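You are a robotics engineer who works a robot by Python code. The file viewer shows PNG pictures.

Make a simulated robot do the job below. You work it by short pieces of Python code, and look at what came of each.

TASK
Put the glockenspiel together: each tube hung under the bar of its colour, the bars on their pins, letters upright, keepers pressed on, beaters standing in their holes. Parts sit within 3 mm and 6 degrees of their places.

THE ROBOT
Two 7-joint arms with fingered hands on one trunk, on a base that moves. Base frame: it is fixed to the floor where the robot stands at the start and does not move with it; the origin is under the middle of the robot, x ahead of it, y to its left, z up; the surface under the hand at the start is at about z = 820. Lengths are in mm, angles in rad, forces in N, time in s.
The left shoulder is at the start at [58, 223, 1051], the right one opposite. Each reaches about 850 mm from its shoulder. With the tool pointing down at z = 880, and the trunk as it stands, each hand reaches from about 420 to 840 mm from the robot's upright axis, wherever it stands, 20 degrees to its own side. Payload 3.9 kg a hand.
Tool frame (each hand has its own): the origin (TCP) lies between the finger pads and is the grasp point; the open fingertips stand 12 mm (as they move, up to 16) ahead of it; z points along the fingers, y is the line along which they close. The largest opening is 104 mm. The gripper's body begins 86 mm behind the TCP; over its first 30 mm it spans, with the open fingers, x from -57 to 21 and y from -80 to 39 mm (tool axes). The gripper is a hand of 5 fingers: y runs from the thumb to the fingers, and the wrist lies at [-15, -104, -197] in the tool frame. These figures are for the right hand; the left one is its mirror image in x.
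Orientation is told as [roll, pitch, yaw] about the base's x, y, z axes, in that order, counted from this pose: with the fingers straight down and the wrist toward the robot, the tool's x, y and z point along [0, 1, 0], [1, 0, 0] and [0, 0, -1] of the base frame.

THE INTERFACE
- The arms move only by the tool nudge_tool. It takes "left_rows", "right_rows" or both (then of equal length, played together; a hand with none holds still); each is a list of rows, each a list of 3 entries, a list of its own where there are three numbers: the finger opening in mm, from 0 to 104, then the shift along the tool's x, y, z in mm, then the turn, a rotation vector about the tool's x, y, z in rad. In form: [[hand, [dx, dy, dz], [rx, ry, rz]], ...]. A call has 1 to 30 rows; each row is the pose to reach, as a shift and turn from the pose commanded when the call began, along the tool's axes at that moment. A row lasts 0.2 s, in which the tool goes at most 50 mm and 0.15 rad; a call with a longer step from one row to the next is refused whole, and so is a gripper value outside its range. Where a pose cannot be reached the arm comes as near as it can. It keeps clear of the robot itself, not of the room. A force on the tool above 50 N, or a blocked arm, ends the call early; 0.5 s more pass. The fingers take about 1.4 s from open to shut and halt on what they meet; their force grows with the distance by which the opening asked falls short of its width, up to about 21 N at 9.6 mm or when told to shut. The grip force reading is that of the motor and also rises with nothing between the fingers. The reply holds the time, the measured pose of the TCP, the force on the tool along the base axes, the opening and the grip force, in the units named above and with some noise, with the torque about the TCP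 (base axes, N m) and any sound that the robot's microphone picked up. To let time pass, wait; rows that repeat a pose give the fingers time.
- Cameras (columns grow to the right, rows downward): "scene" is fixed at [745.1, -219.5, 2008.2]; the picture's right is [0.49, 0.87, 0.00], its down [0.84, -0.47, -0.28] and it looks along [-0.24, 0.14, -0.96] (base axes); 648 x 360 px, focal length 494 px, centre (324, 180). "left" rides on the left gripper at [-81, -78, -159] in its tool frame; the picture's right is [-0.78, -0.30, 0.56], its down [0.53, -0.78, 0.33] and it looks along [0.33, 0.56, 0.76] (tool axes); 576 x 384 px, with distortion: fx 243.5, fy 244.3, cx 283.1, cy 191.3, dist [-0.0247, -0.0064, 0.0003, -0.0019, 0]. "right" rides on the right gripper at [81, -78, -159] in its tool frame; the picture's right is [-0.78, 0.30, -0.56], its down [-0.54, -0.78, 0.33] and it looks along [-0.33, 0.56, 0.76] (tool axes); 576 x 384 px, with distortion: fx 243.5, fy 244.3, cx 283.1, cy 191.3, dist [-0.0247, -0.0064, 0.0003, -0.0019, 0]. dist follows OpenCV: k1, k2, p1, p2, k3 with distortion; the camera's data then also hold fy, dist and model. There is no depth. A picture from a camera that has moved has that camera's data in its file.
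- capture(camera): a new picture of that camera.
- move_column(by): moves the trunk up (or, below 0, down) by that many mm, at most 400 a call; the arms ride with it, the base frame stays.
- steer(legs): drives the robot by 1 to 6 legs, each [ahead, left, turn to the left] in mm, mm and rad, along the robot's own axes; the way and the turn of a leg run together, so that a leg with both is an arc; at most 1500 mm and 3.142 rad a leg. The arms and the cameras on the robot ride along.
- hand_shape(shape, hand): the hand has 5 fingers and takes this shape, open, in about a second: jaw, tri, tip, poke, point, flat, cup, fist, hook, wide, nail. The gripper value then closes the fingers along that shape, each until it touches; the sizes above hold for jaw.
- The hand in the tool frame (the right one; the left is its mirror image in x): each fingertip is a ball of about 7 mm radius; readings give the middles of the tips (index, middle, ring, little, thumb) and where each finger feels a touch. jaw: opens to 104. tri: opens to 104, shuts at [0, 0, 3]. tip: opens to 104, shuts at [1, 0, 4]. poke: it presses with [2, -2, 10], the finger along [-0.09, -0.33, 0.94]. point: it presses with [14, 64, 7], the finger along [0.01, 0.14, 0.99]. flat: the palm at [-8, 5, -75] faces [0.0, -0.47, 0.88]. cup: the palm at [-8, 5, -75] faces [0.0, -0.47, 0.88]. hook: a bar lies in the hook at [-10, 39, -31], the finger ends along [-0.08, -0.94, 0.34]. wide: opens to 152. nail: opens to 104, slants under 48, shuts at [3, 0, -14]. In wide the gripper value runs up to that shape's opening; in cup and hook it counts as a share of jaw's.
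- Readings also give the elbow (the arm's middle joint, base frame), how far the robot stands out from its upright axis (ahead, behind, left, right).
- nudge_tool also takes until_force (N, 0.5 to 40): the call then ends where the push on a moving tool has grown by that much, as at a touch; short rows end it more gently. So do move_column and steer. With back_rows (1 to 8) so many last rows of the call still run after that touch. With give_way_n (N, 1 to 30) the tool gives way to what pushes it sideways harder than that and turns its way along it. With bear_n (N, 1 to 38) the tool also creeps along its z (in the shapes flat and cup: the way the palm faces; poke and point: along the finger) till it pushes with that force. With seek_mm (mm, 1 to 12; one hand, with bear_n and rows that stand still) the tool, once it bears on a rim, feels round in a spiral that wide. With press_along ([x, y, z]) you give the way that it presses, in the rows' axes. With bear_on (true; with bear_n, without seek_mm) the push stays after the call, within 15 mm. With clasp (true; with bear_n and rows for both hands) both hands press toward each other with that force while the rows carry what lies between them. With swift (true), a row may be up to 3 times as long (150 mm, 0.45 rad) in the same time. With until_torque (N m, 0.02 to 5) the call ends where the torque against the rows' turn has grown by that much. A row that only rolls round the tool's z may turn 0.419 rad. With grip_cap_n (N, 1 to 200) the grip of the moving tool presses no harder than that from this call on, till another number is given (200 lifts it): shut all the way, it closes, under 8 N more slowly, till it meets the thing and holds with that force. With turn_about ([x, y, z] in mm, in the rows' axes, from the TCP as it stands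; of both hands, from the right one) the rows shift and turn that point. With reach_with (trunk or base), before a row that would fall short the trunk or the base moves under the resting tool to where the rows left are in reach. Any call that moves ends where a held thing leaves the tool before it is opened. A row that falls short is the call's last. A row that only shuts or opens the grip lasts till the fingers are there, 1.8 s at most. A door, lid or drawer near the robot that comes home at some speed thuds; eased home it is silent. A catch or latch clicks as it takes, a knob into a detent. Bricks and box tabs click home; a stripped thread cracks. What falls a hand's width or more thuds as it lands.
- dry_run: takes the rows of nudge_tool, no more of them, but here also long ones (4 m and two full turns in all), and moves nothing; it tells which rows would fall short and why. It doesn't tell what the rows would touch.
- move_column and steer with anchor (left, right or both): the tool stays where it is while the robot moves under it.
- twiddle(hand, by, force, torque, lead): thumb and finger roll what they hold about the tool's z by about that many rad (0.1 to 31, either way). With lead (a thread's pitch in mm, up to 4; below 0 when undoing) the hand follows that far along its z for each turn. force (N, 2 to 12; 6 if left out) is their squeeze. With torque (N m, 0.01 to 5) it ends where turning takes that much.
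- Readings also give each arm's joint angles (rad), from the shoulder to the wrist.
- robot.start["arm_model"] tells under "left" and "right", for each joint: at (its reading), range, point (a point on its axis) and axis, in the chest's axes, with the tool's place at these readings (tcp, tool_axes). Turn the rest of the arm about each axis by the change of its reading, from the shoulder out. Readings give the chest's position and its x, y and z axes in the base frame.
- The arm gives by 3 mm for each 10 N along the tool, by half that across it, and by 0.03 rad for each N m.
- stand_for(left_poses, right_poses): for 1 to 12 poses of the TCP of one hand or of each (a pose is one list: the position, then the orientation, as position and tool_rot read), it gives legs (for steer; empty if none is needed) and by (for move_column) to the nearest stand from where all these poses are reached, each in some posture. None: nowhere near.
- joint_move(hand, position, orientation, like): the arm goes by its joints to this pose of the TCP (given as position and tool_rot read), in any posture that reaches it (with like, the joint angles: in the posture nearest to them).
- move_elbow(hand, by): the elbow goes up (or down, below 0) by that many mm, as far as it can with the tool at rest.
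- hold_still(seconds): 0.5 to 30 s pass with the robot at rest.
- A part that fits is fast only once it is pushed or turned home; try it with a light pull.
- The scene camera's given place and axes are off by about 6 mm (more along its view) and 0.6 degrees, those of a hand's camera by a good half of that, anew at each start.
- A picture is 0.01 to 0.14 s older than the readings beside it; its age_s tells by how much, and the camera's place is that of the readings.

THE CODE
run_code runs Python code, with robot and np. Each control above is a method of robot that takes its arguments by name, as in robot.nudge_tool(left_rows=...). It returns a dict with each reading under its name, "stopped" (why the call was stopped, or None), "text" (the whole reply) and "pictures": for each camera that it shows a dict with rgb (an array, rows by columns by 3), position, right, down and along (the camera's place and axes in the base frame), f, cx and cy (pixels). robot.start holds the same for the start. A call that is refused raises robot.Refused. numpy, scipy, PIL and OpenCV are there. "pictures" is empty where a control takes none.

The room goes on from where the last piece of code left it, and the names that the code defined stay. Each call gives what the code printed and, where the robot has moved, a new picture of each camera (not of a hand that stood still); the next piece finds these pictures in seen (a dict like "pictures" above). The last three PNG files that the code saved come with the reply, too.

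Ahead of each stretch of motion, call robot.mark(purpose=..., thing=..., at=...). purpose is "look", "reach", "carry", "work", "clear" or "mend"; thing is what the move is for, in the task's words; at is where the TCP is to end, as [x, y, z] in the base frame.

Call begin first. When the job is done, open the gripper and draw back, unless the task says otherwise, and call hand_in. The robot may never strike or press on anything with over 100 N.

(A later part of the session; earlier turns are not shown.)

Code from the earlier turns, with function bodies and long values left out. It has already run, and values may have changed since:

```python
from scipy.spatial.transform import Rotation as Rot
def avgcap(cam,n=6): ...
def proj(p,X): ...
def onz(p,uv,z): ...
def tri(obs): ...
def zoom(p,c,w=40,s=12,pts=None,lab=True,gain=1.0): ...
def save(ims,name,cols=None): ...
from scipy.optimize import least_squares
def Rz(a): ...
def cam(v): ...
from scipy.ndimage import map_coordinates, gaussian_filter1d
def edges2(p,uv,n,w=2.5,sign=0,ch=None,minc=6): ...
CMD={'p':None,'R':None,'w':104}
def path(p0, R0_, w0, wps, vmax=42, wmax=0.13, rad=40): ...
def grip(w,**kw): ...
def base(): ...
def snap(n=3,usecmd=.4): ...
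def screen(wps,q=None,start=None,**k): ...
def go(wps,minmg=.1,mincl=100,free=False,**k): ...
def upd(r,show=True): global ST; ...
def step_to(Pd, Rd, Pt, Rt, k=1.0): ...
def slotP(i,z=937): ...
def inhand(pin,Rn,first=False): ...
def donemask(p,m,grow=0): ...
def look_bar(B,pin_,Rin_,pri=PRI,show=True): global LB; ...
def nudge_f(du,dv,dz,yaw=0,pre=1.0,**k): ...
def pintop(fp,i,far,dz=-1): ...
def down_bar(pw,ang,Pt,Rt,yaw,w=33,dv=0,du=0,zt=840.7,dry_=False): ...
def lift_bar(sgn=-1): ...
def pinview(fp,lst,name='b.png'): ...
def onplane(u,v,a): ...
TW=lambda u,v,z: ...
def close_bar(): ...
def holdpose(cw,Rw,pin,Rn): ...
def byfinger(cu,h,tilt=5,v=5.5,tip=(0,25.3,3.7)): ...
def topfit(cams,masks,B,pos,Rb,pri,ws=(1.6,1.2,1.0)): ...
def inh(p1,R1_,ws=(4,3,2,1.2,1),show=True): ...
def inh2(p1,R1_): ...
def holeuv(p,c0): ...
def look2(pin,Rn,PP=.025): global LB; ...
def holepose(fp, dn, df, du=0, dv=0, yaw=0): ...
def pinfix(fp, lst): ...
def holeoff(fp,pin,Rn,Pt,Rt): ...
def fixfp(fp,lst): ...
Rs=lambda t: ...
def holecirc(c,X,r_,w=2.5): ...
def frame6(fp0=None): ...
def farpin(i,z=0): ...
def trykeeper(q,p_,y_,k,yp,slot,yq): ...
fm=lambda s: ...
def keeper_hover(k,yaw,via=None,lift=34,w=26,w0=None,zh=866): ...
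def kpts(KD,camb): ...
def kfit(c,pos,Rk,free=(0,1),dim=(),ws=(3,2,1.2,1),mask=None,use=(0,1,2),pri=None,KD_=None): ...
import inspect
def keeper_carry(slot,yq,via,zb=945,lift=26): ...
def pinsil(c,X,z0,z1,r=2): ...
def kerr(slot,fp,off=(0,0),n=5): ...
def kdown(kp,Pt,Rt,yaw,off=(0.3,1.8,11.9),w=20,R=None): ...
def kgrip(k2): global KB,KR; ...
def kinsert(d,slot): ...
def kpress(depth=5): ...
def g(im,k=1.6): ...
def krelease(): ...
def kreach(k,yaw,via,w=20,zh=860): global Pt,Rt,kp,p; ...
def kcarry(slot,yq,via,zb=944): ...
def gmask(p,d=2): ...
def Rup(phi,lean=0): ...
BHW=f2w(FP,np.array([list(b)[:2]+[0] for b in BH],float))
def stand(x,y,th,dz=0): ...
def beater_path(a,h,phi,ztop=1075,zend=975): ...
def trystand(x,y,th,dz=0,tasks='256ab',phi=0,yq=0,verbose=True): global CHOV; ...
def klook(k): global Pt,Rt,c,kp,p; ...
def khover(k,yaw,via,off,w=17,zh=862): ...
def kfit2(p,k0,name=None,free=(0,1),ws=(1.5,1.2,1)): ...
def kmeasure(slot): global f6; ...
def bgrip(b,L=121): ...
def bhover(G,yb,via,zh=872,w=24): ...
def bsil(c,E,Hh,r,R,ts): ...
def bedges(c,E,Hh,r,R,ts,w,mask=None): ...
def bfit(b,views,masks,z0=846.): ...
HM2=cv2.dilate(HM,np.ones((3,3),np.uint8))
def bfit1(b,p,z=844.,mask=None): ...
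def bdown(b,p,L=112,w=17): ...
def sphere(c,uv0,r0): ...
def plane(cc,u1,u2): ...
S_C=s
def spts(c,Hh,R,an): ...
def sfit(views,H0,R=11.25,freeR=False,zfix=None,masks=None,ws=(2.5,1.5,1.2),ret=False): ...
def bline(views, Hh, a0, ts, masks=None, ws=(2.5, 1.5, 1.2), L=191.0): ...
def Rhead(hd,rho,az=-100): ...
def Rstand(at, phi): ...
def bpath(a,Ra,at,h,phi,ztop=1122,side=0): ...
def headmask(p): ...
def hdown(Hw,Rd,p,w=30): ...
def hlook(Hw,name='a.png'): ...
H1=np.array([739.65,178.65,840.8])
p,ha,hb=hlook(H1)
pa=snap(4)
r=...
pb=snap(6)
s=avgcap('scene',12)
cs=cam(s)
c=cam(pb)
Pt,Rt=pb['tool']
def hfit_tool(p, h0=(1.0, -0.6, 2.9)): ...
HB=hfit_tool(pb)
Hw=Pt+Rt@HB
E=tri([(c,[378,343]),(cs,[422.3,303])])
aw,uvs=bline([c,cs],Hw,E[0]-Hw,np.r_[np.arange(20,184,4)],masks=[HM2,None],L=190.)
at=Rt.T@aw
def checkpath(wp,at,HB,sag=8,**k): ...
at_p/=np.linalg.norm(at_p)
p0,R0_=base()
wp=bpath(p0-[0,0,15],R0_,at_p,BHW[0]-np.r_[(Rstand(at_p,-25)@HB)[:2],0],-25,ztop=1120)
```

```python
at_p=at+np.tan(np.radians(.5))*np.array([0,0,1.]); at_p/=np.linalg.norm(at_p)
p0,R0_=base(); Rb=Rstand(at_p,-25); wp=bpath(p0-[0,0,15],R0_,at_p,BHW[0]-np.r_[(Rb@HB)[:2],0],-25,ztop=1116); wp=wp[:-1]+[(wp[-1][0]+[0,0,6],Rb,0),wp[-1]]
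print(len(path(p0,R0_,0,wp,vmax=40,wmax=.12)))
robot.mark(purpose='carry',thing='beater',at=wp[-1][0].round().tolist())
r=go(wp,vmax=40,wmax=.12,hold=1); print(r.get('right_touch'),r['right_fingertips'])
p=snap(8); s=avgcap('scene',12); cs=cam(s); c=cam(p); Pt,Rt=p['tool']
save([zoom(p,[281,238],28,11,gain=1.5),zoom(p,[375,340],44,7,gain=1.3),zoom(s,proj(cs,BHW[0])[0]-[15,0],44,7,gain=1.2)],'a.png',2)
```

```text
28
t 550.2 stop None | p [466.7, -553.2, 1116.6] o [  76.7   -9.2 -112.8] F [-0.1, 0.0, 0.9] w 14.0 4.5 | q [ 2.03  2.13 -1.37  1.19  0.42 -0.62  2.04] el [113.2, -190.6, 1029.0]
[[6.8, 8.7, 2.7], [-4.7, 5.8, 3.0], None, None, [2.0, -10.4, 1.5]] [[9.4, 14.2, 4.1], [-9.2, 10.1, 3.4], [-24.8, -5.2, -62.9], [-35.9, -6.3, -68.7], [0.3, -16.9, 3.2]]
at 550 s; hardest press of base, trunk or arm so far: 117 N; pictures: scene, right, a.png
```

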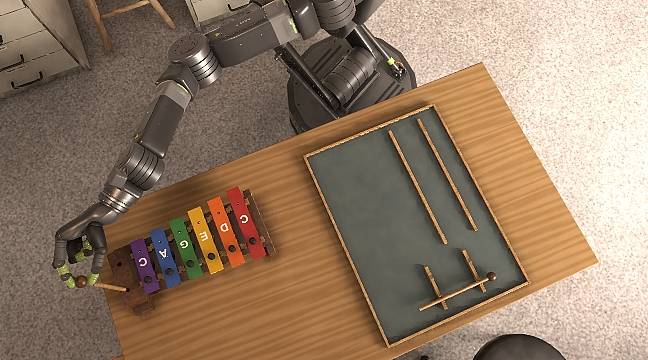

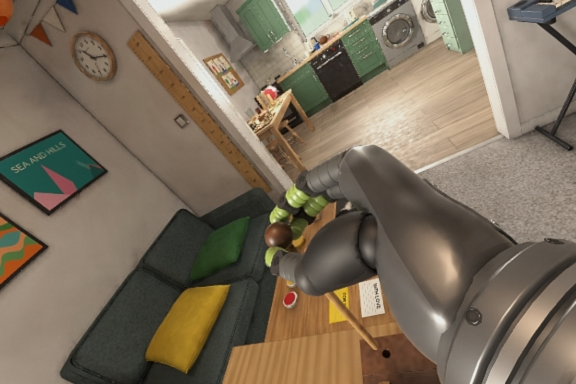

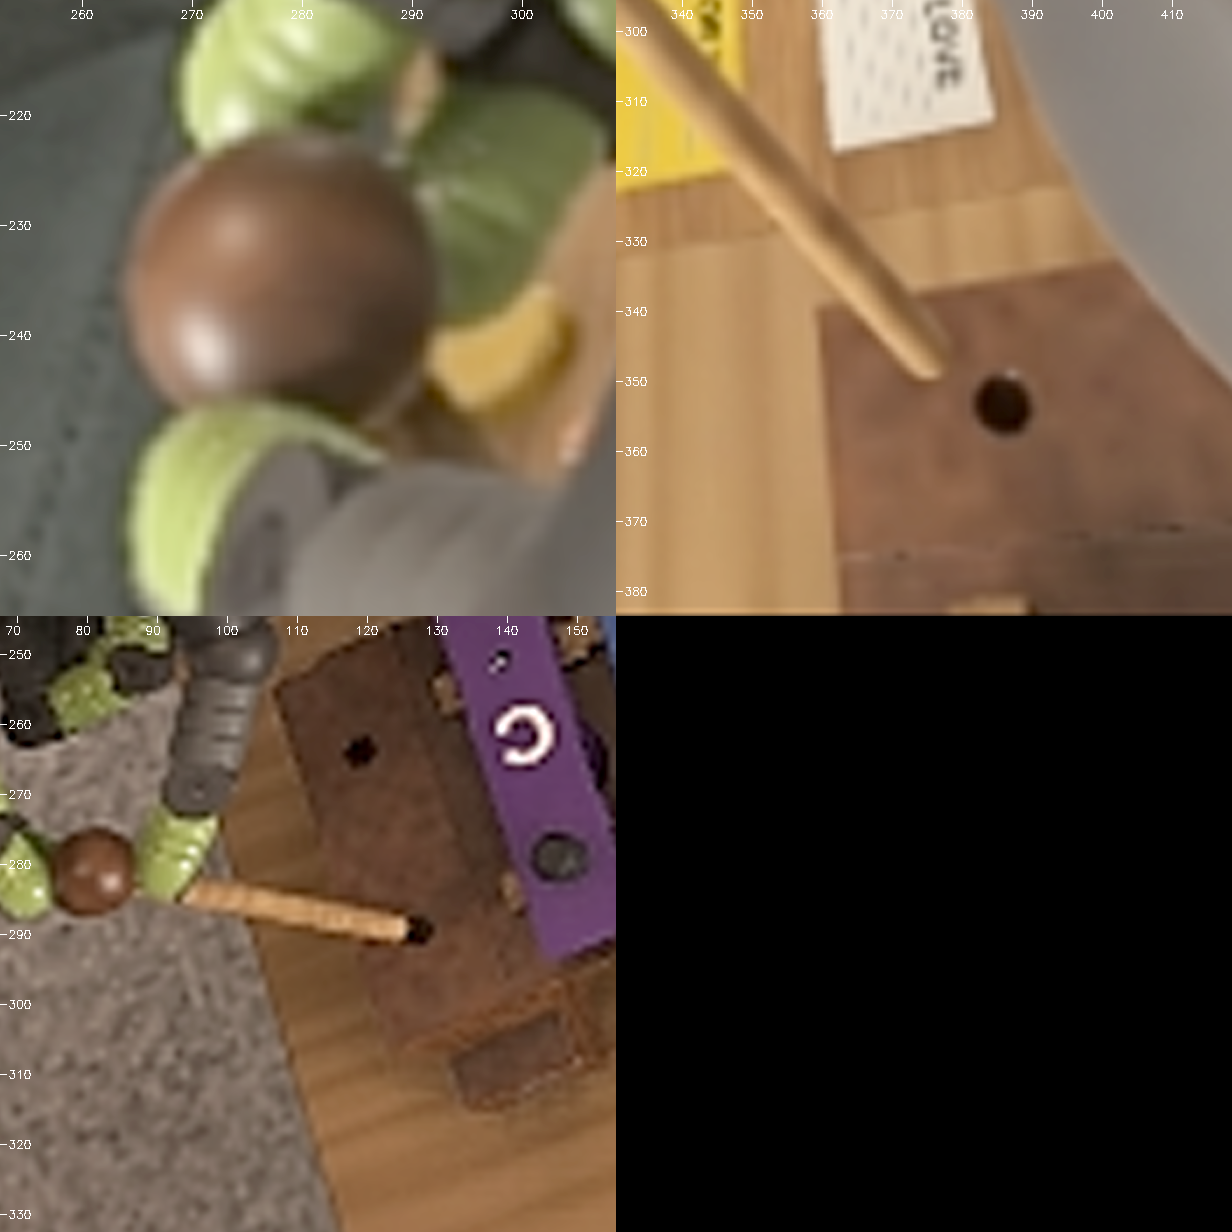

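```python
def darkc(c,X,r=4.75):
    an=np.linspace(0,2*np.pi,32,endpoint=False); m=np.c_[np.cos(an),np.sin(an),0*an]; x=X[:2].copy()
    for w in (3,1.5):
        P=np.r_[x,X[2]]+r*m; uv=proj(c,P); nn=proj(c,P+.1*m)-uv; nn/=np.linalg.norm(nn,axis=1,keepdims=True); e,_,ok=edges2(c,uv,nn,w,1,None,2)
        out=np.array([map_coordinates(c['rgb'][...,1].astype(float),[(e+1.5*nn)[:,1],(e+1.5*nn)[:,0]],order=1)])[0]; ok&=out<1.45*np.median(out[ok])
        sol=least_squares(lambda y:((proj(c,np.r_[y[:2],X[2]]+y[2]*m)-e)*nn).sum(1)[ok].tolist()+[(y[2]-r)*2],np.r_[x,r],loss='soft_l1',f_scale=.15); x=sol.x[:2]
    return np.r_[x,X[2]],sol.x[2],ok.sum()
def shiftcam(c,d): q=dict(c); q['position']=c['position']+d; return q
def sedges(c,Hh,a,ts,w,L=190.,mask=None):
    P,N,S=bsil(c,Hh+L*a,Hh,4,11.25,L-ts); n=2*len(ts); P=P[:n]; N=N[:n]; uv=proj(c,P); nn=proj(c,P+.1*N)-uv; tt=proj(c,P+.1*a)-uv; tt/=np.linalg.norm(tt,axis=1,keepdims=True); nn-=(nn*tt).sum(1,keepdims=True)*tt; nn/=np.linalg.norm(nn,axis=1,keepdims=True)
    e,_,ok=edges2(c,uv,nn,w,0,None,2.5); ok&=uv[:,1]<c['rgb'].shape[0]-5
    if mask is not None: q=np.clip(uv.round().astype(int),0,[575,383]); ok&=mask[q[:,1],q[:,0]]==0
    return e,nn,ok
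SCH={}
def bmeasure(i,p,s,endh,ends,heads,holes=True,L=190.):
    c=cam(p); cs=cam(s); Pt,Rt=p['tool']; X=BHW[i]
    if holes:
        Xh,rh,nh=darkc(c,X); SCH['dh']=X-Xh; print('hole by hand cam',(Xh-X).round(2),round(rh,2),nh)
    if ('ds',i) not in SCH:
        Xs,rs,ns=darkc(cs,X); Xo,ro,no=darkc(cs,BHW[1-i]); print('holes by scene',(Xs-X).round(2),ns,(Xo-BHW[1-i]).round(2),no); Xk,_,_=darkc(cam(S_C),X); print('  earlier scene picture',(Xk-X).round(2)); SCH['ds',i]=X-Xk
    c=shiftcam(c,SCH['dh']); cs=shiftcam(cs,SCH['ds',i])
    hb=hfit_tool(p,HB); Hh=Pt+Rt@hb+SCH['dh']; hs=sfit([cs],onz(cs,heads,Hh[2])[0],zfix=Hh[2],ws=(1.5,1.2))[:3]; print('head',Hh.round(2),'by scene',hs.round(2))
    E,res=tri([(c,endh),(cs,ends)]); a=(E-Hh)/np.linalg.norm(E-Hh); x=np.r_[(Hh+a*L)[:2]]; ts=[np.arange(100,184,3.),np.arange(60,184,3.)]
    A=lambda y:np.r_[y-Hh[:2],-np.sqrt(L*L-((y-Hh[:2])**2).sum())]/L
    for w in (1.5,1.2,1):
        obs=[sedges(c,Hh,A(x),ts[0],w,L),sedges(cs,hs,(Hh+L*A(x)-hs)/L,ts[1],w,L)]
        def f(y):
            En=Hh+L*A(y); return np.concatenate([(((proj(cc,bsil(cc,En,h_,4,11.25,L-t)[0][:2*len(t)])-e)*nn).sum(1))[ok] for cc,h_,t,(e,nn,ok) in zip((c,cs),(Hh,hs),ts,obs)])
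        sol=least_squares(f,x,loss='soft_l1',f_scale=.2); x=sol.x
    a=A(x); En=Hh+L*a; print('end - hole',(En-X).round(2),'by picks',(E-X).round(2),'lean',np.degrees(a[:2]).round(2),round(np.median(abs(sol.fun)),2),'cond',np.linalg.svd(sol.jac)[1].round(2))
    an=np.linspace(0,2*np.pi,16,endpoint=False); ring=En+4*np.c_[np.cos(an),np.sin(an),0*an]; hr=X+4.75*np.c_[np.cos(an),np.sin(an),0*an]
    save([zoom(p,proj(c,En)[0],20,16,pts=np.r_[obs[0][0][obs[0][2]],proj(c,ring),proj(c,hr)],gain=1.3),zoom(s,proj(cs,En)[0],20,16,pts=np.r_[obs[1][0][obs[1][2]],proj(cs,ring[::2]),proj(cs,hr[::2])],gain=1.3)],'a.png')
    return En-X,a,Hh-SCH['dh'],hb
d,a,Hh,hb=bmeasure(0,p,s,[376.5,347],[125,289.3],[81,281])
```

```text
hole by hand cam [-0.24  1.95  0.  ] 4.59 32
holes by scene [0.09 0.24 0.  ] 27 [-0.59  0.3   0.  ] 32
  earlier scene picture [0.24 0.24 0.  ]
head in tool [ 2.85 -0.01] 0.1 30
[ 467.96 -553.11 1117.7    11.25] 0.3 [33]
head [ 470.19 -556.06 1117.7 ] by scene [ 467.96 -553.11 1117.7 ]
end - hole [ 2.5   1.54 22.38] by picks [ 2.31  1.84 21.88] lean [0.56 1.62] 0.18 cond [4.29 1.82]
at 550 s; hardest press of base, trunk or arm so far: 117 N; pictures: a.png
```

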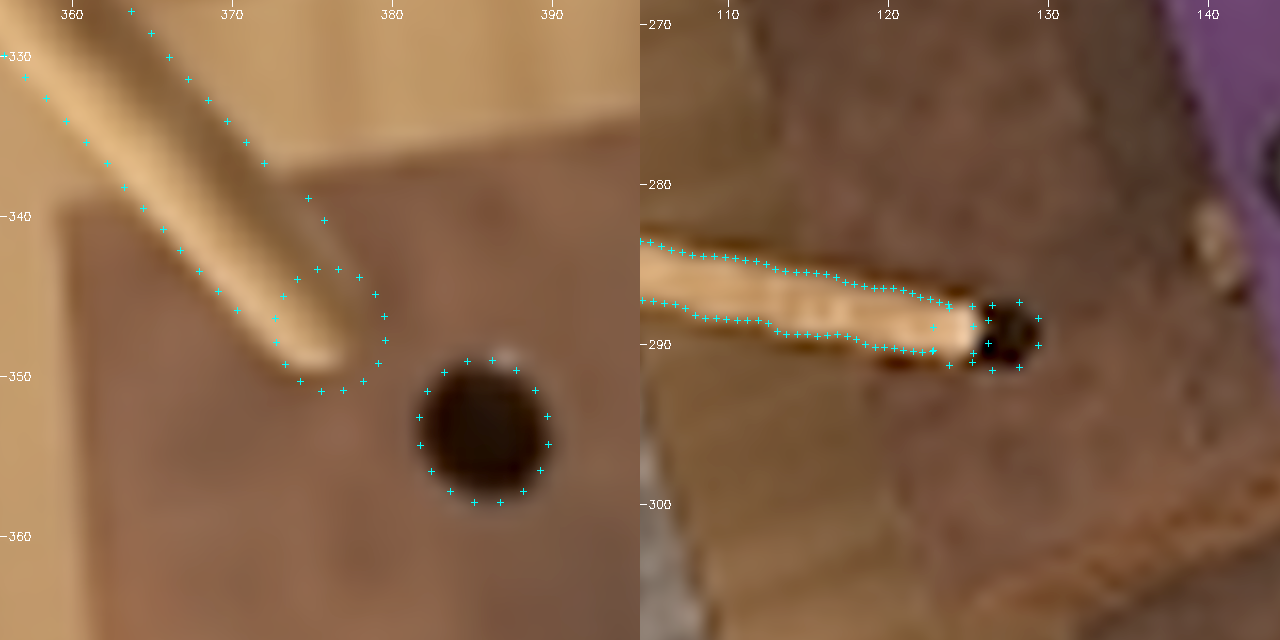

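```python
def bmove(dxy,dz,lean=(0,0),a=np.array([0,0,-1.]),L=188.,**k):
    p0,R0_=base(); piv=p0+R0_@hb+L*a; l=np.radians(lean); dR=Rot.from_rotvec([-l[1],l[0],0]).as_matrix()
    p1=piv+dR@(p0-piv)+np.r_[dxy,0]; R1=dR@R0_; pre=k.pop('pre',.6)
    return go([(p1+[0,0,dz*pre],R1,0),(p1+[0,0,dz],R1,0)],**{**dict(vmax=5,rad=1),**k})
print(Rot.from_rotvec([-.01,.02,0]).as_matrix()@np.array([.02,.01,-1]))
r=bmove([-2.4,-1.6],-18,lean=(.9,.9),a=a,hold=1); print(r.get('right_touch'))
p=snap(8); s=avgcap('scene',16)
En=BHW[0]+[0,0,5]; Hn=En+[0,0,189]
eh=proj(cam(p),p['tool'][0]+p['tool'][1]@(hb+188*(Rt.T@a)))[0]; print(eh)
d,a,Hh,hb=bmeasure(0,p,s,[376.3,346.8],proj(cam(s),En)[0],proj(cam(s),Hn)[0])
```

```text
[-3.33316667e-06 -1.66658333e-06 -1.00024997e+00]
t 551.8 stop None | p [469.0, -550.3, 1098.5] o [  76.4  -10.4 -112.8] F [0.5, -0.4, -0.2] w 14.0 4.1 | q [ 2.08  2.15 -1.43  1.22  0.35 -0.6   2.08] el [109.2, -185.9, 1018.6]
[[6.1, 8.7, 3.5], [-5.7, 6.0, 3.2], None, None, [2.2, -11.0, 1.7]]
[375.41471871 346.27453084]
hole by hand cam [-0.8  2.   0. ] 4.6 25
head in tool [2.88 0.  ] 0.18 31
[ 470.68 -552.07 1100.31   11.25] 0.29 [35]
head [ 472.34 -553.19 1100.31] by scene [ 470.68 -552.07 1100.31]
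end - hole [1.35 2.68 4.95] by picks [0.82 1.49 7.93] lean [-0.43  1.1 ] 0.17 cond [3.89 1.88]
at 552 s; hardest press of base, trunk or arm so far: 117 N; pictures: scene, right, a.png
```

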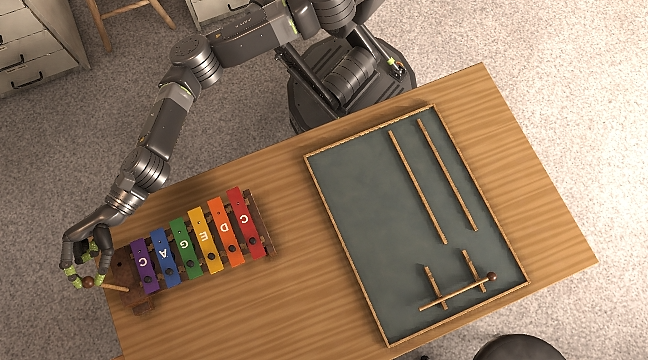

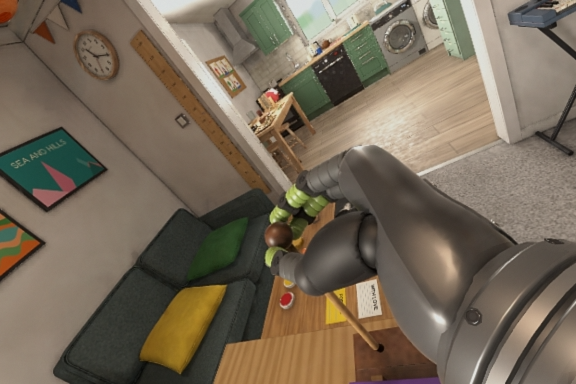

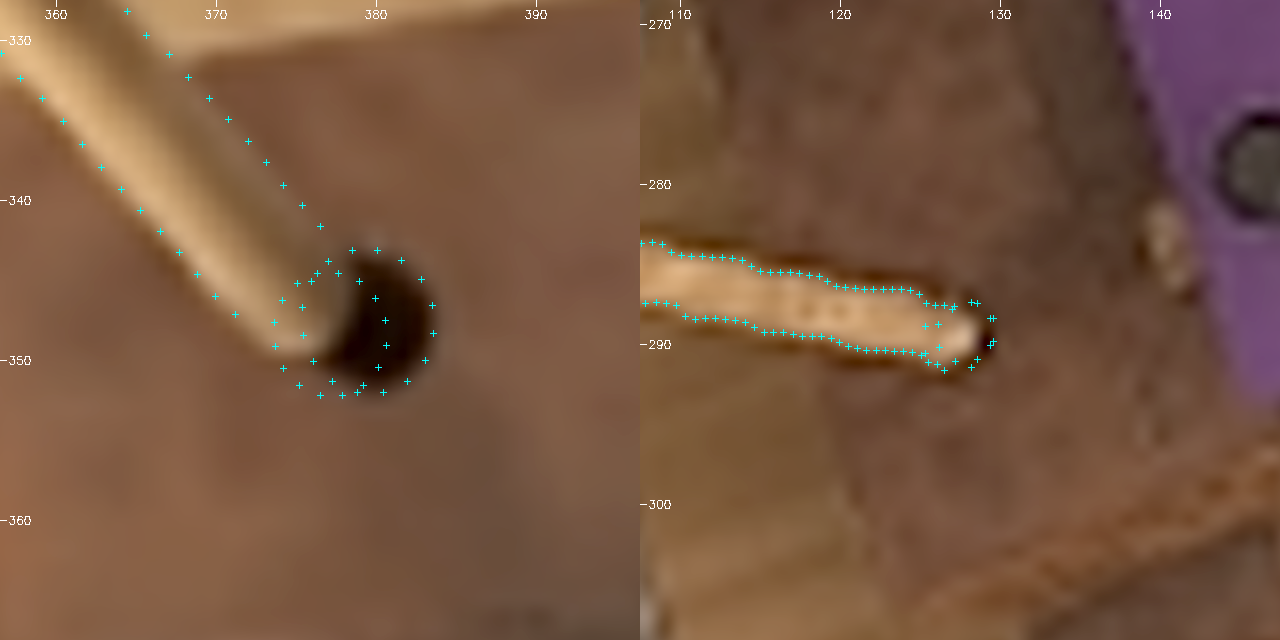

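```python
def endfit(c,E0,a,z):
    d=c['position']-E0; a0=np.arctan2(-d[1],-d[0]); an=a0+np.linspace(-1.35,1.35,13); m=np.c_[np.cos(an),np.sin(an),0*an]; n=np.array([-np.sin(a0),np.cos(a0),0]); ts=np.arange(3,34,3.)
    def mod(y):
        E=np.r_[y[:2],z]; return np.r_[E+3.8*m,E-np.outer(ts,a)+4*n,E-np.outer(ts,a)-4*n],np.r_[m,np.tile(n,(len(ts),1)),np.tile(-n,(len(ts),1))]
    x=E0[:2].copy()
    for w in (2,1.2,1):
        P,N=mod(x); uv=proj(c,P); nn=proj(c,P+.1*N)-uv; nn/=np.linalg.norm(nn,axis=1,keepdims=True); e,_,ok=edges2(c,uv,nn,w,-1,[.5,.8,0],2)
        sol=least_squares(lambda y:((proj(c,mod(y)[0])-e)*nn).sum(1)[ok],x,loss='soft_l1',f_scale=.2); x=sol.x
    return np.r_[x,z],proj(c,mod(x)[0])[ok],int(ok[:13].sum()),int(ok.sum())
def bend(i,p,s,a,eh=(375.2,346.2),L=186.7,holes=True):
    c=cam(p); cs=shiftcam(cam(s),SCH['ds',i]); X=BHW[i]; Pt,Rt=p['tool']
    if holes: Xh,rh,nh=darkc(shiftcam(c,SCH['dh']),X); SCH['dh']=SCH['dh']+X-Xh; print('dh',SCH['dh'].round(2),round(rh,2),nh)
    c=shiftcam(c,SCH['dh']); z=(Pt+Rt@hb)[2]-L
    E1,u1,k1,n1=endfit(c,onz(c,eh,z)[0],a,z); E2,u2,k2,n2=endfit(cs,E1,a,z)
    print('end - hole: hand',(E1-X).round(2),k1,n1,'scene',(E2-X).round(2),k2,n2,'end px',proj(c,E1)[0].round(2))
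    an=np.linspace(0,2*np.pi,16,endpoint=False); hr=X+4.7*np.c_[np.cos(an),np.sin(an),0*an]
    save([zoom(p,proj(c,E1)[0],14,22,pts=np.r_[u1,proj(c,hr)],gain=1.3),zoom(s,proj(cs,E1)[0],14,22,pts=np.r_[u2,proj(cs,hr[::2])],gain=1.3)],'a.png'); return E1-X,E2-X
e1,e2=bend(0,p,s,np.array([-.003,.008,-1]))
```

```text
dh [ 1.01 -2.16  0.  ] 4.4 25
end - hole: hand [ 3.63 -0.99  8.21] 4 22 scene [-0.32  0.13  8.21] 10 32 end px [373.49 344.16]
at 552 s; hardest press of base, trunk or arm so far: 117 N; pictures: a.png
```

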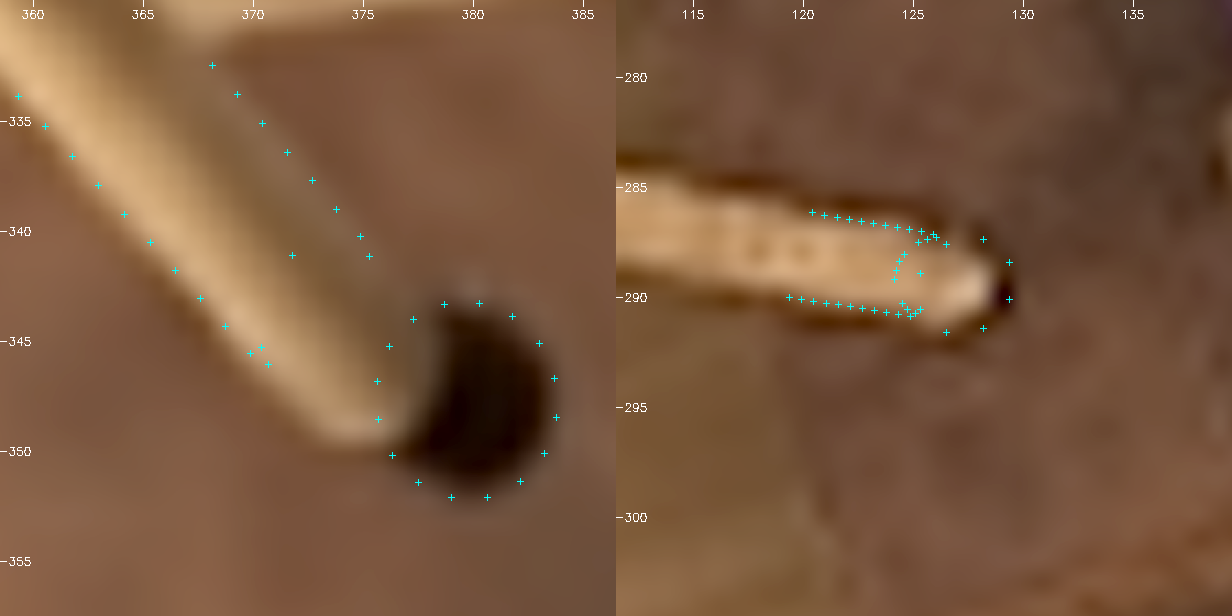

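```python
exec(inspect.getsource(endfit).replace("np.arctan2(-d[1],-d[0])","np.arctan2(d[1],d[0])"))
e1,e2=bend(0,p,s,np.array([-.003,.008,-1]),holes=False)
```

```text
end - hole: hand [2.18 1.21 8.21] 13 32 scene [0.71 1.29 8.21] 13 35 end px [375.15 345.93]
at 552 s; hardest press of base, trunk or arm so far: 117 N; pictures: a.png
```

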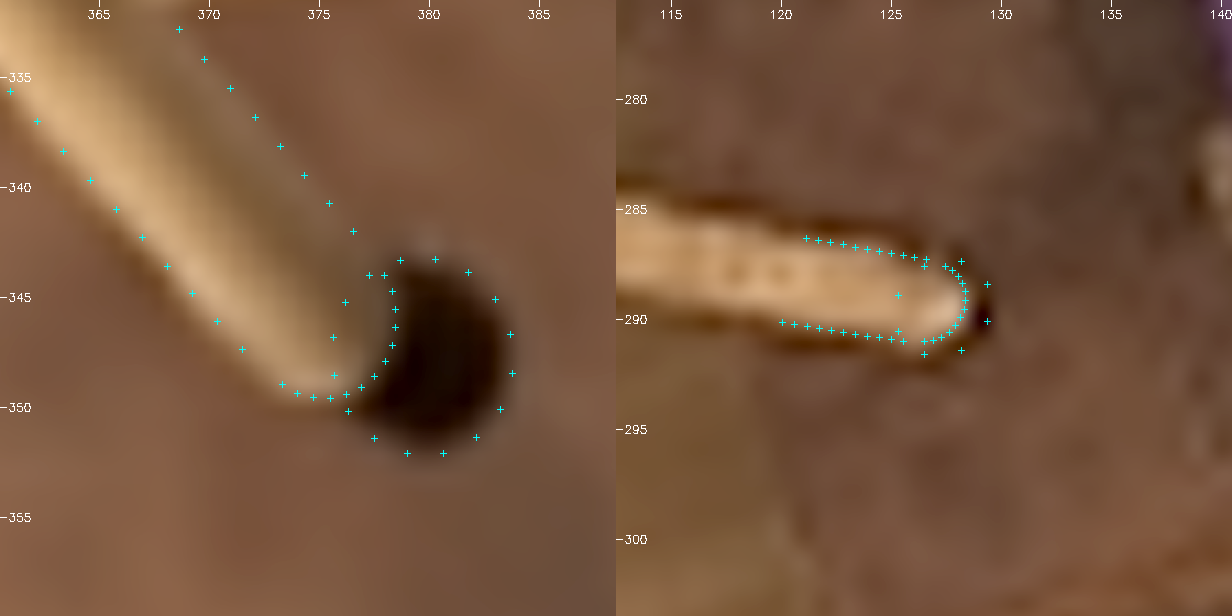

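```python
r=bmove([-1.3,-1.6],-5,hold=1,vmax=3); print(r.get('right_touch'))
p=snap(10); s=avgcap('scene',20)
def holepx(p,i):
    # hole's place from the block's corner and edges, which the shaft does not hide
    return None
e1,e2=bend(0,p,s,np.array([-.003,.008,-1]))
```

```text
t 552.9 stop None | p [466.0, -551.6, 1093.4] o [  76.4  -10.4 -112.8] F [0.5, -0.1, 0.4] w 14.0 4.4 | q [ 2.08  2.16 -1.44  1.22  0.35 -0.59  2.09] el [108.5, -188.3, 1015.8]
[[6.6, 8.8, 3.9], [-4.0, 6.0, 3.8], None, None, [2.8, -11.2, 1.5]]
dh [ 0.89 -1.47  0.  ] 4.8 25
end - hole: hand [-0.64  0.01  3.02] 11 31 scene [-1.51 -0.    3.02] 13 35 end px [375.06 345.91]
at 553 s; hardest press of base, trunk or arm so far: 117 N; pictures: scene, right, a.png
```

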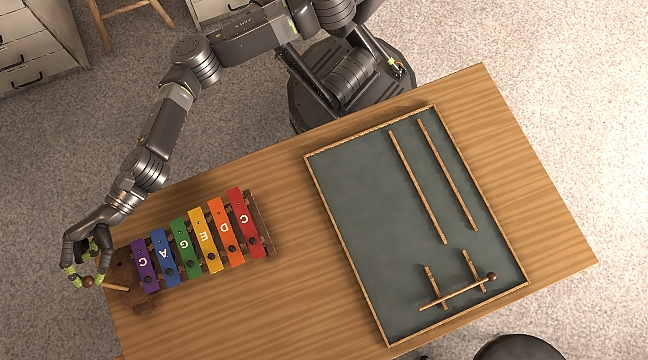

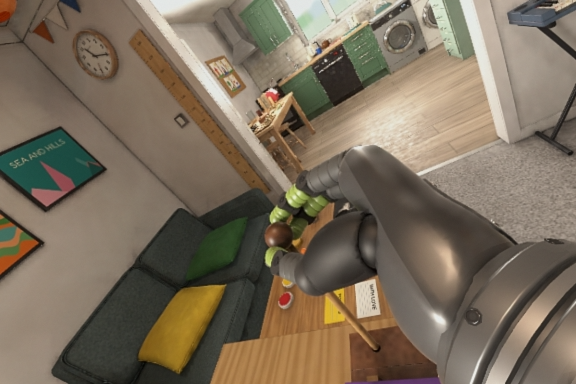

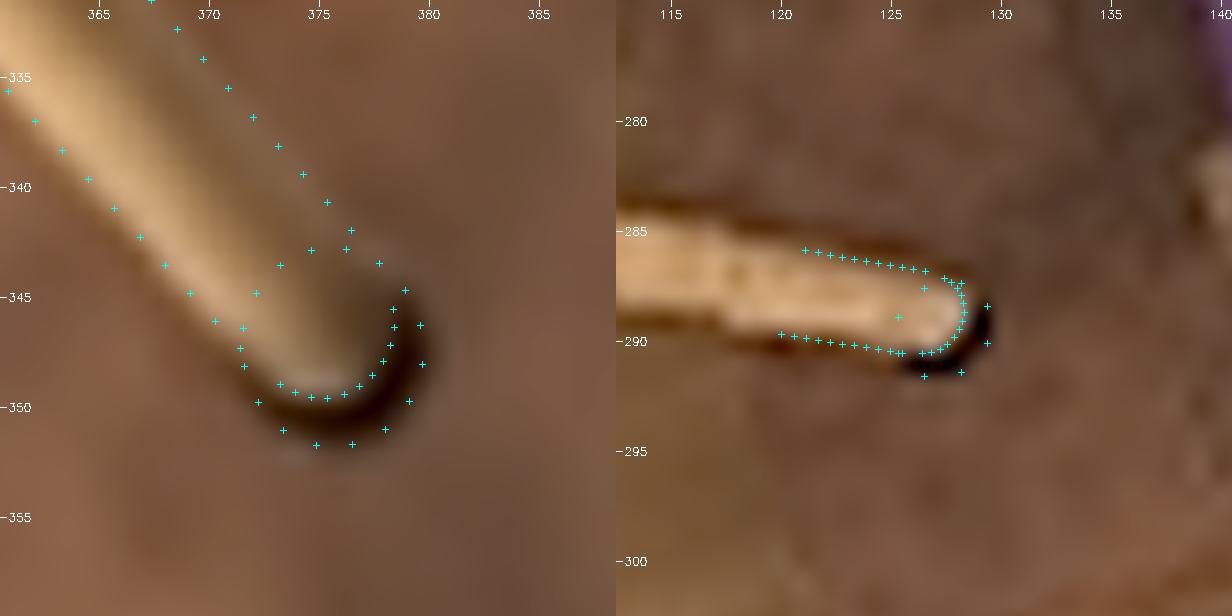

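```python
r=bmove([.9,-.3],-13,pre=.15,vmax=2.2,until_force=2.0); print(r.get('right_touch'))
p=snap(6); s=avgcap('scene',8); hb2=hfit_tool(p,hb); Pt,Rt=p['tool']; print('end z - deck',(Pt+Rt@hb)[2]-186.7-905.4)
save([zoom(p,[281,238],28,11,gain=1.5),zoom(p,[372,343],22,14,gain=1.3),zoom(s,[112,285],28,11,gain=1.2)],'a.png',2)
```

```text
t 554.8 stop None | p [466.6, -552.4, 1080.1] o [  76.4  -10.4 -112.8] F [-0.2, 0.1, 0.3] w 14.0 3.9 | q [ 2.12  2.17 -1.48  1.22  0.31 -0.58  2.11] el [106.7, -183.7, 1007.5]
[[6.7, 9.2, 2.2], [-4.7, 6.2, 2.8], None, None, [1.8, -10.9, 2.0]]
head in tool [2.85 0.05] 0.1 31
end z - deck -9.767828855553603
at 555 s; hardest press of base, trunk or arm so far: 117 N; pictures: scene, right, a.png
```

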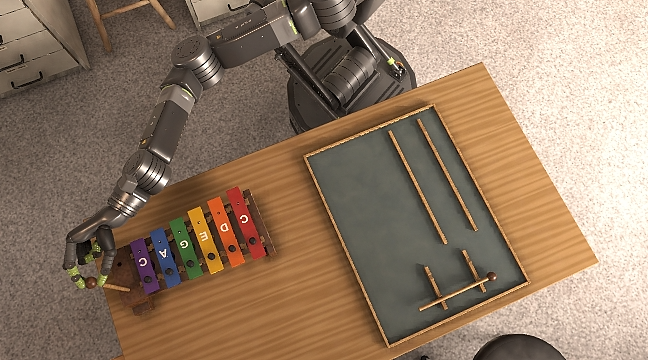

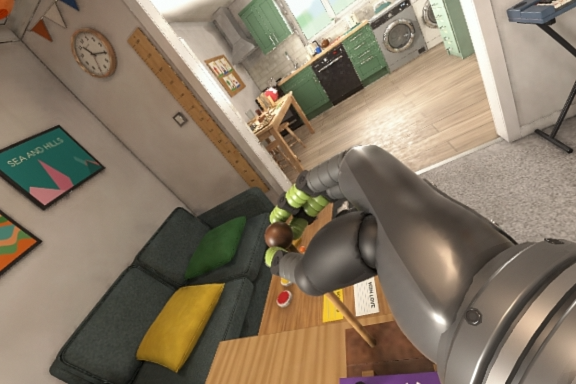

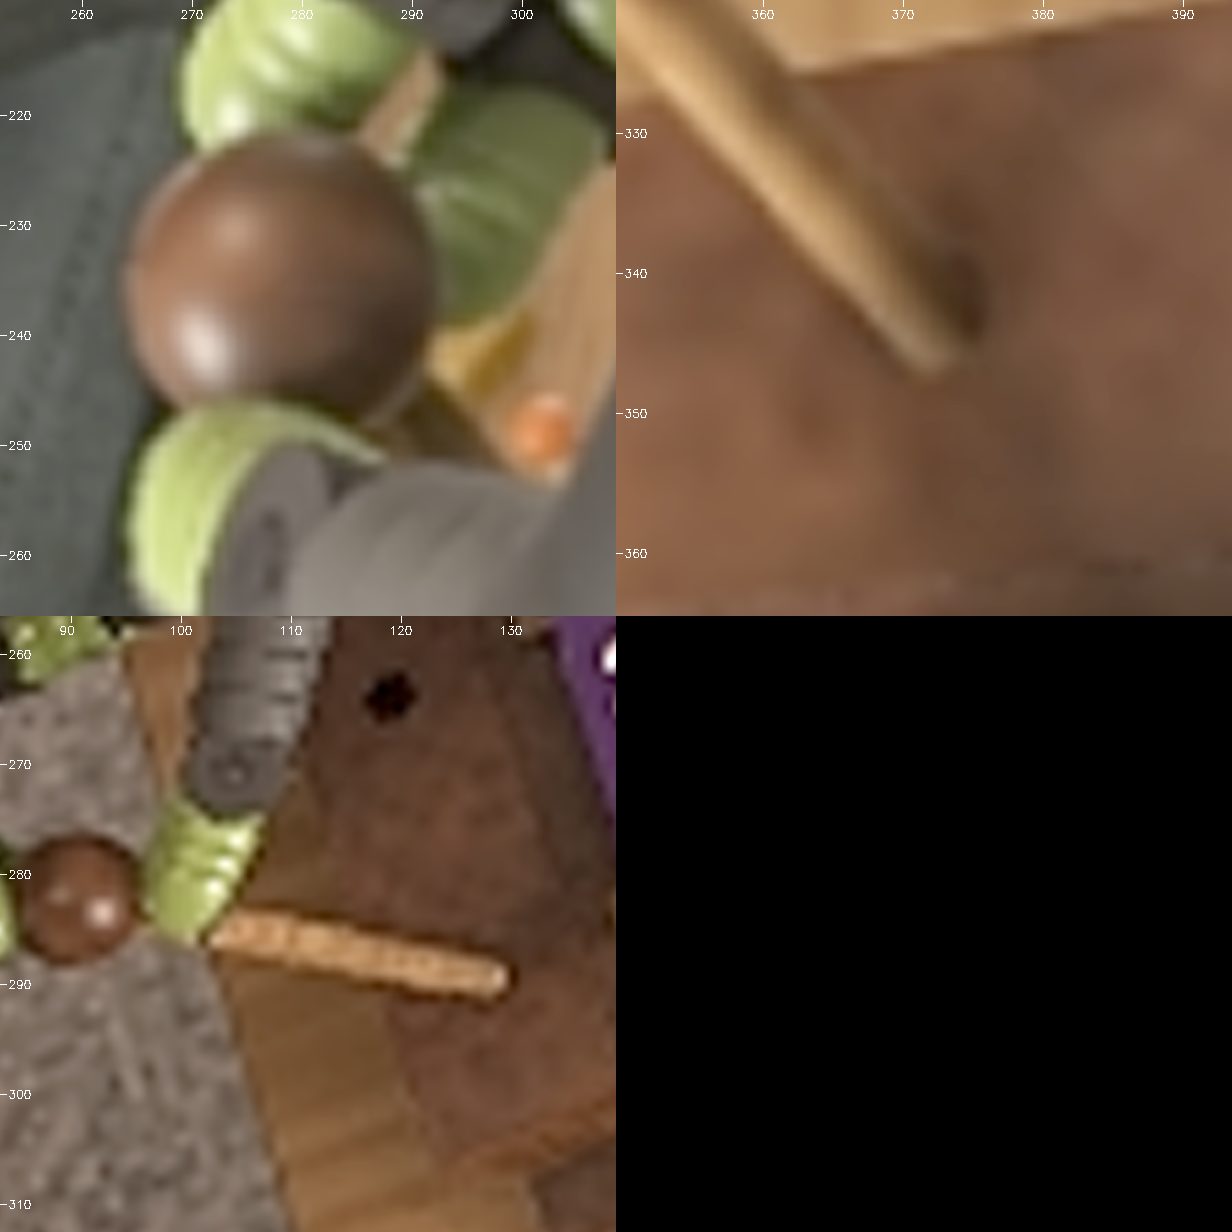

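```python
cs=shiftcam(cam(s),SCH['ds',0]); Hh=Pt+Rt@hb; hs=sfit([cs],onz(cs,[90,282.3],Hh[2])[0],zfix=Hh[2]+.5,ws=(1.5,1.2))[:3]; off=((hs+Hh)/2-BHW[0])[:2]; print(Hh,hs,off)
p0,R0_=base(); wp=[(p0+np.r_[-off,-8],R0_,0),(p0+np.r_[-off,-66],R0_,0)]; print(fm(screen(wp)))
r=go(wp,vmax=2.4,rad=1,until_force=2.0); print(r.get('right_touch'))
p=snap(6); s=avgcap('scene',8); hb2=hfit_tool(p,hb); Pt,Rt=p['tool']; print('end z - deck',(Pt+Rt@hb2)[2]-186.7-905.4)
save([zoom(p,[281,238],28,11,gain=1.5),zoom(p,[355,320],44,7,gain=1.3),zoom(s,[115,280],28,11,gain=1.2)],'a.png',2)
```

```text
[ 469.16 -554.85 1082.83   11.25] 0.27 [34]
[ 469.7037455  -553.77113546 1082.33217114] [ 469.16385483 -554.84970448 1082.83217114] [-0.12906986 -2.08159949]
288/131/0.34(j2)
t 561.3 stop None | p [467.6, -551.2, 1014.8] o [  76.4  -10.4 -112.8] F [1.0, 0.4, 0.5] w 5.0 2.4 | q [ 2.3   2.22 -1.66  1.22  0.14 -0.5   2.21] el [107.8, -175.2, 970.4]
[[8.2, 4.9, -3.2], [-8.1, 0.7, 0.7], None, None, [-1.1, -4.6, -0.3]]
head in tool [ 1.85 -0.16] 0.4 22
end z - deck -76.15854422326458
at 561 s; hardest press of base, trunk or arm so far: 117 N; pictures: scene, right, a.png
```

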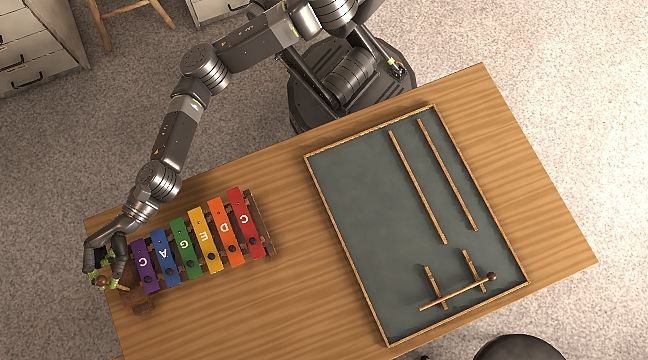

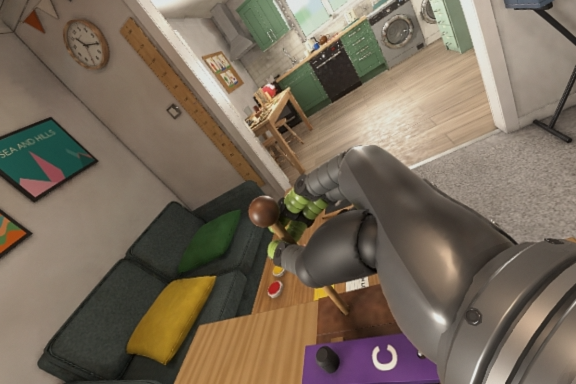

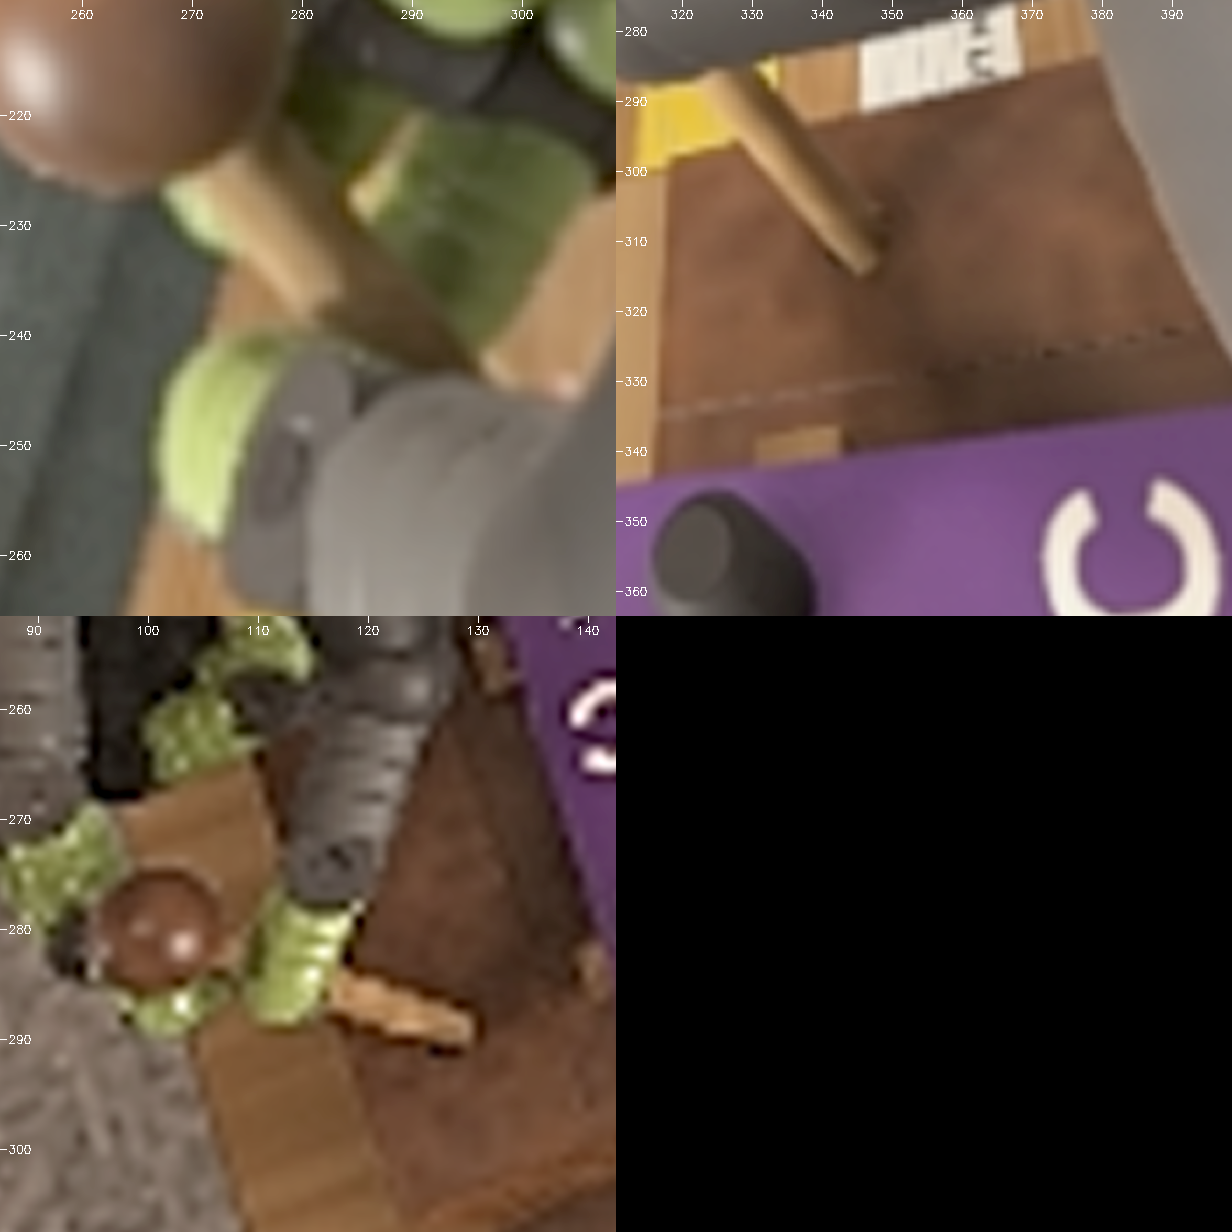

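```python
p0,R0_=base(); back=-Rz(np.radians(-25))[:,0]
robot.mark(purpose='clear',thing='beater',at=(p0+55*back).round().tolist())
c=cam(p); cs=shiftcam(cam(s),SCH['ds',0]); h0=tri([(c,[263,211.5]),(cs,[100.7,280])])[0]; print(h0); x=sfit([c,cs],h0)
r=upd(robot.nudge_tool(right_rows=[[40,[0,0,0],[0,0,0]]])); CMD['w']=40; print(r.get('right_touch'),r['right_fingertips'])
p=snap(6); s=avgcap('scene',10); c=cam(p); cs=shiftcam(cam(s),SCH['ds',0])
x=sfit([c,cs],x[:3],ws=(5,3,2,1.2)); x1=sfit([c],x[:3]); print('head - hole',(x[:3]-BHW[0]).round(1),'depth',186.7-(x[2]-905.4))
save([zoom(p,[300,255],75,4,gain=1.2),zoom(s,[115,280],30,10,gain=1.2)],'a.png',2)
```

```text
[ 463.23023833 -547.03607595 1045.30191187]
[ 462.98 -546.28 1045.1    11.25] 0.15 [37, 28]
t 563.2 stop None | p [467.4, -550.2, 1014.8] o [  76.4  -10.4 -112.8] F [1.7, 0.1, 0.1] w 39.8 0.1 | q [ 2.3   2.22 -1.66  1.22  0.14 -0.5   2.21] el [107.8, -175.2, 970.4]
None [[9.1, 27.5, 4.2], [-7.3, 27.3, 3.4], [-25.2, -6.5, -55.4], [-36.5, -7.7, -61.8], [-0.4, -27.5, 2.9]]
[ 463.83 -547.86 1044.79   11.25] 0.27 [38, 27]
[ 463.07 -546.5  1045.33   11.25] 0.18 [38]
head - hole [ -5.7   4.4 139.4] depth 47.307883835854284
at 563 s; hardest press of base, trunk or arm so far: 117 N; pictures: scene, right, a.png
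```

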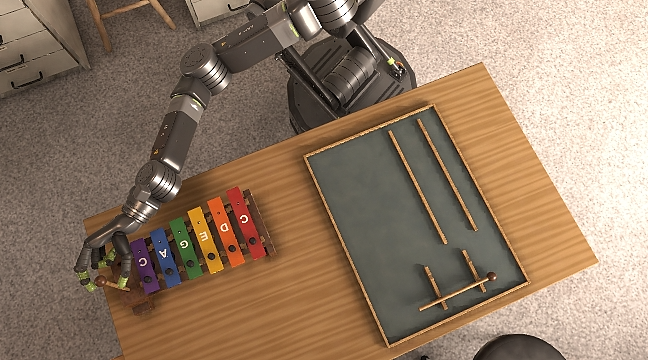

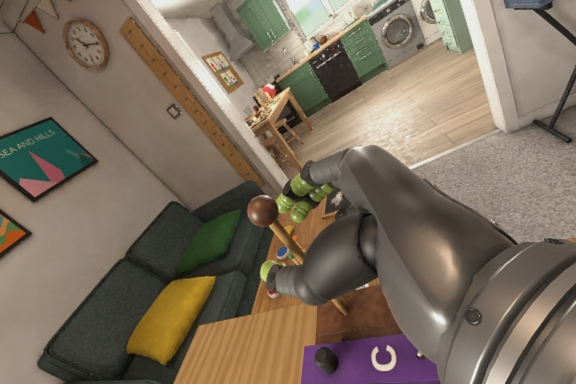

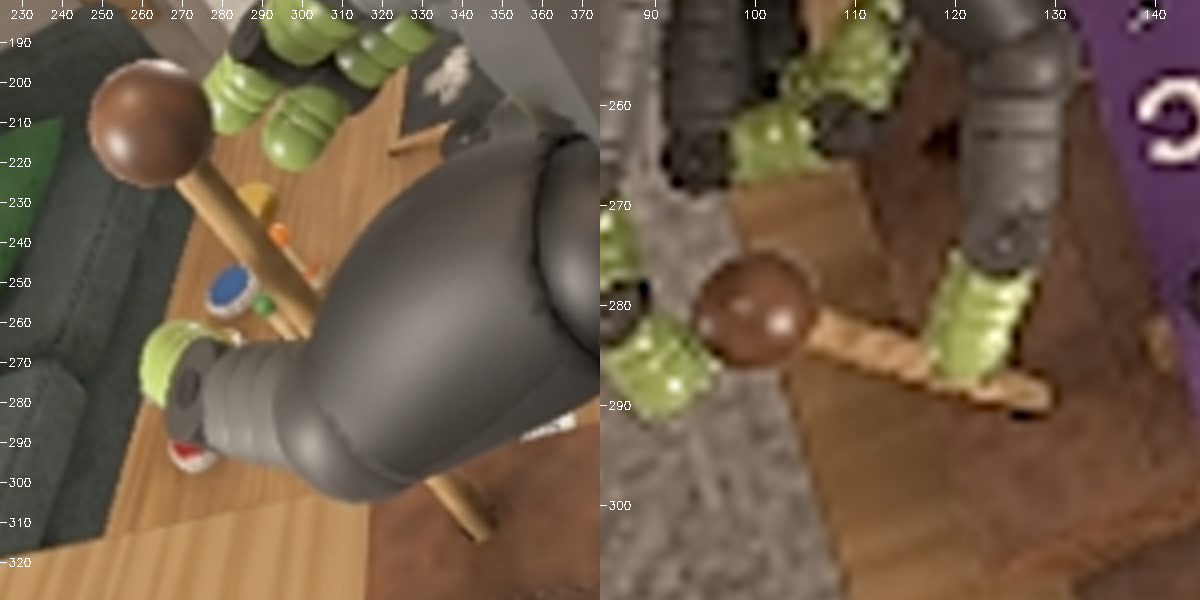

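```python
Pt,Rt=p['tool']; Hh=x1[:3]; hs=sfit([cs],x[:3],zfix=1045.1,ws=(1.5,1.2))[:3]; print('scene head - hole',(hs-BHW[0]).round(2),'hand',(Hh+SCH['dh']-BHW[0]).round(2))
Pd=np.r_[Hh[:2],1045.2]-Rt@np.array([.8,.3,3.0]); Pc,Rc=step_to(Pd,Rt,Pt,Rt); print(Pc,base()[0])
robot.mark(purpose='mend',thing='beater',at=Pc.round().tolist())
p0,R0_=base(); r=go([(np.r_[Pc[:2],p0[2]+16],Rc,36),(Pc,Rc,32)],vmax=9,rad=3,hold=2); print(r.get('right_touch'))
p,ha,hb_=hlook(np.r_[Hh[:2],1045.2])
```

```text
[ 463.15 -548.46 1045.1    11.25] 0.18 [29]
scene head - hole [ -6.41   3.77 139.7 ] hand [ -5.6    4.26 139.93]
[ 460.45380084 -544.91733548 1044.97831465] [ 466.89115696 -550.52818306 1014.30617547]
t 565.1 stop None | p [460.8, -543.3, 1045.7] o [  76.4  -10.4 -112.8] F [-0.8, 0.4, -0.2] w 32.9 0.2 | q [ 2.22  2.23 -1.58  1.28  0.22 -0.56  2.16] el [98.5, -178.3, 981.0]
None
[ 452.11 -530.91 1056.28   11.25] 0.17 [21]
[ 463.78 -548.12 1045.2    11.25] 0.1 [20]
head in tool [  9.26  -7.23 -15.26] [0.78 1.94 4.72]
at 565 s; hardest press of base, trunk or arm so far: 117 N; pictures: scene, right, a.png
```

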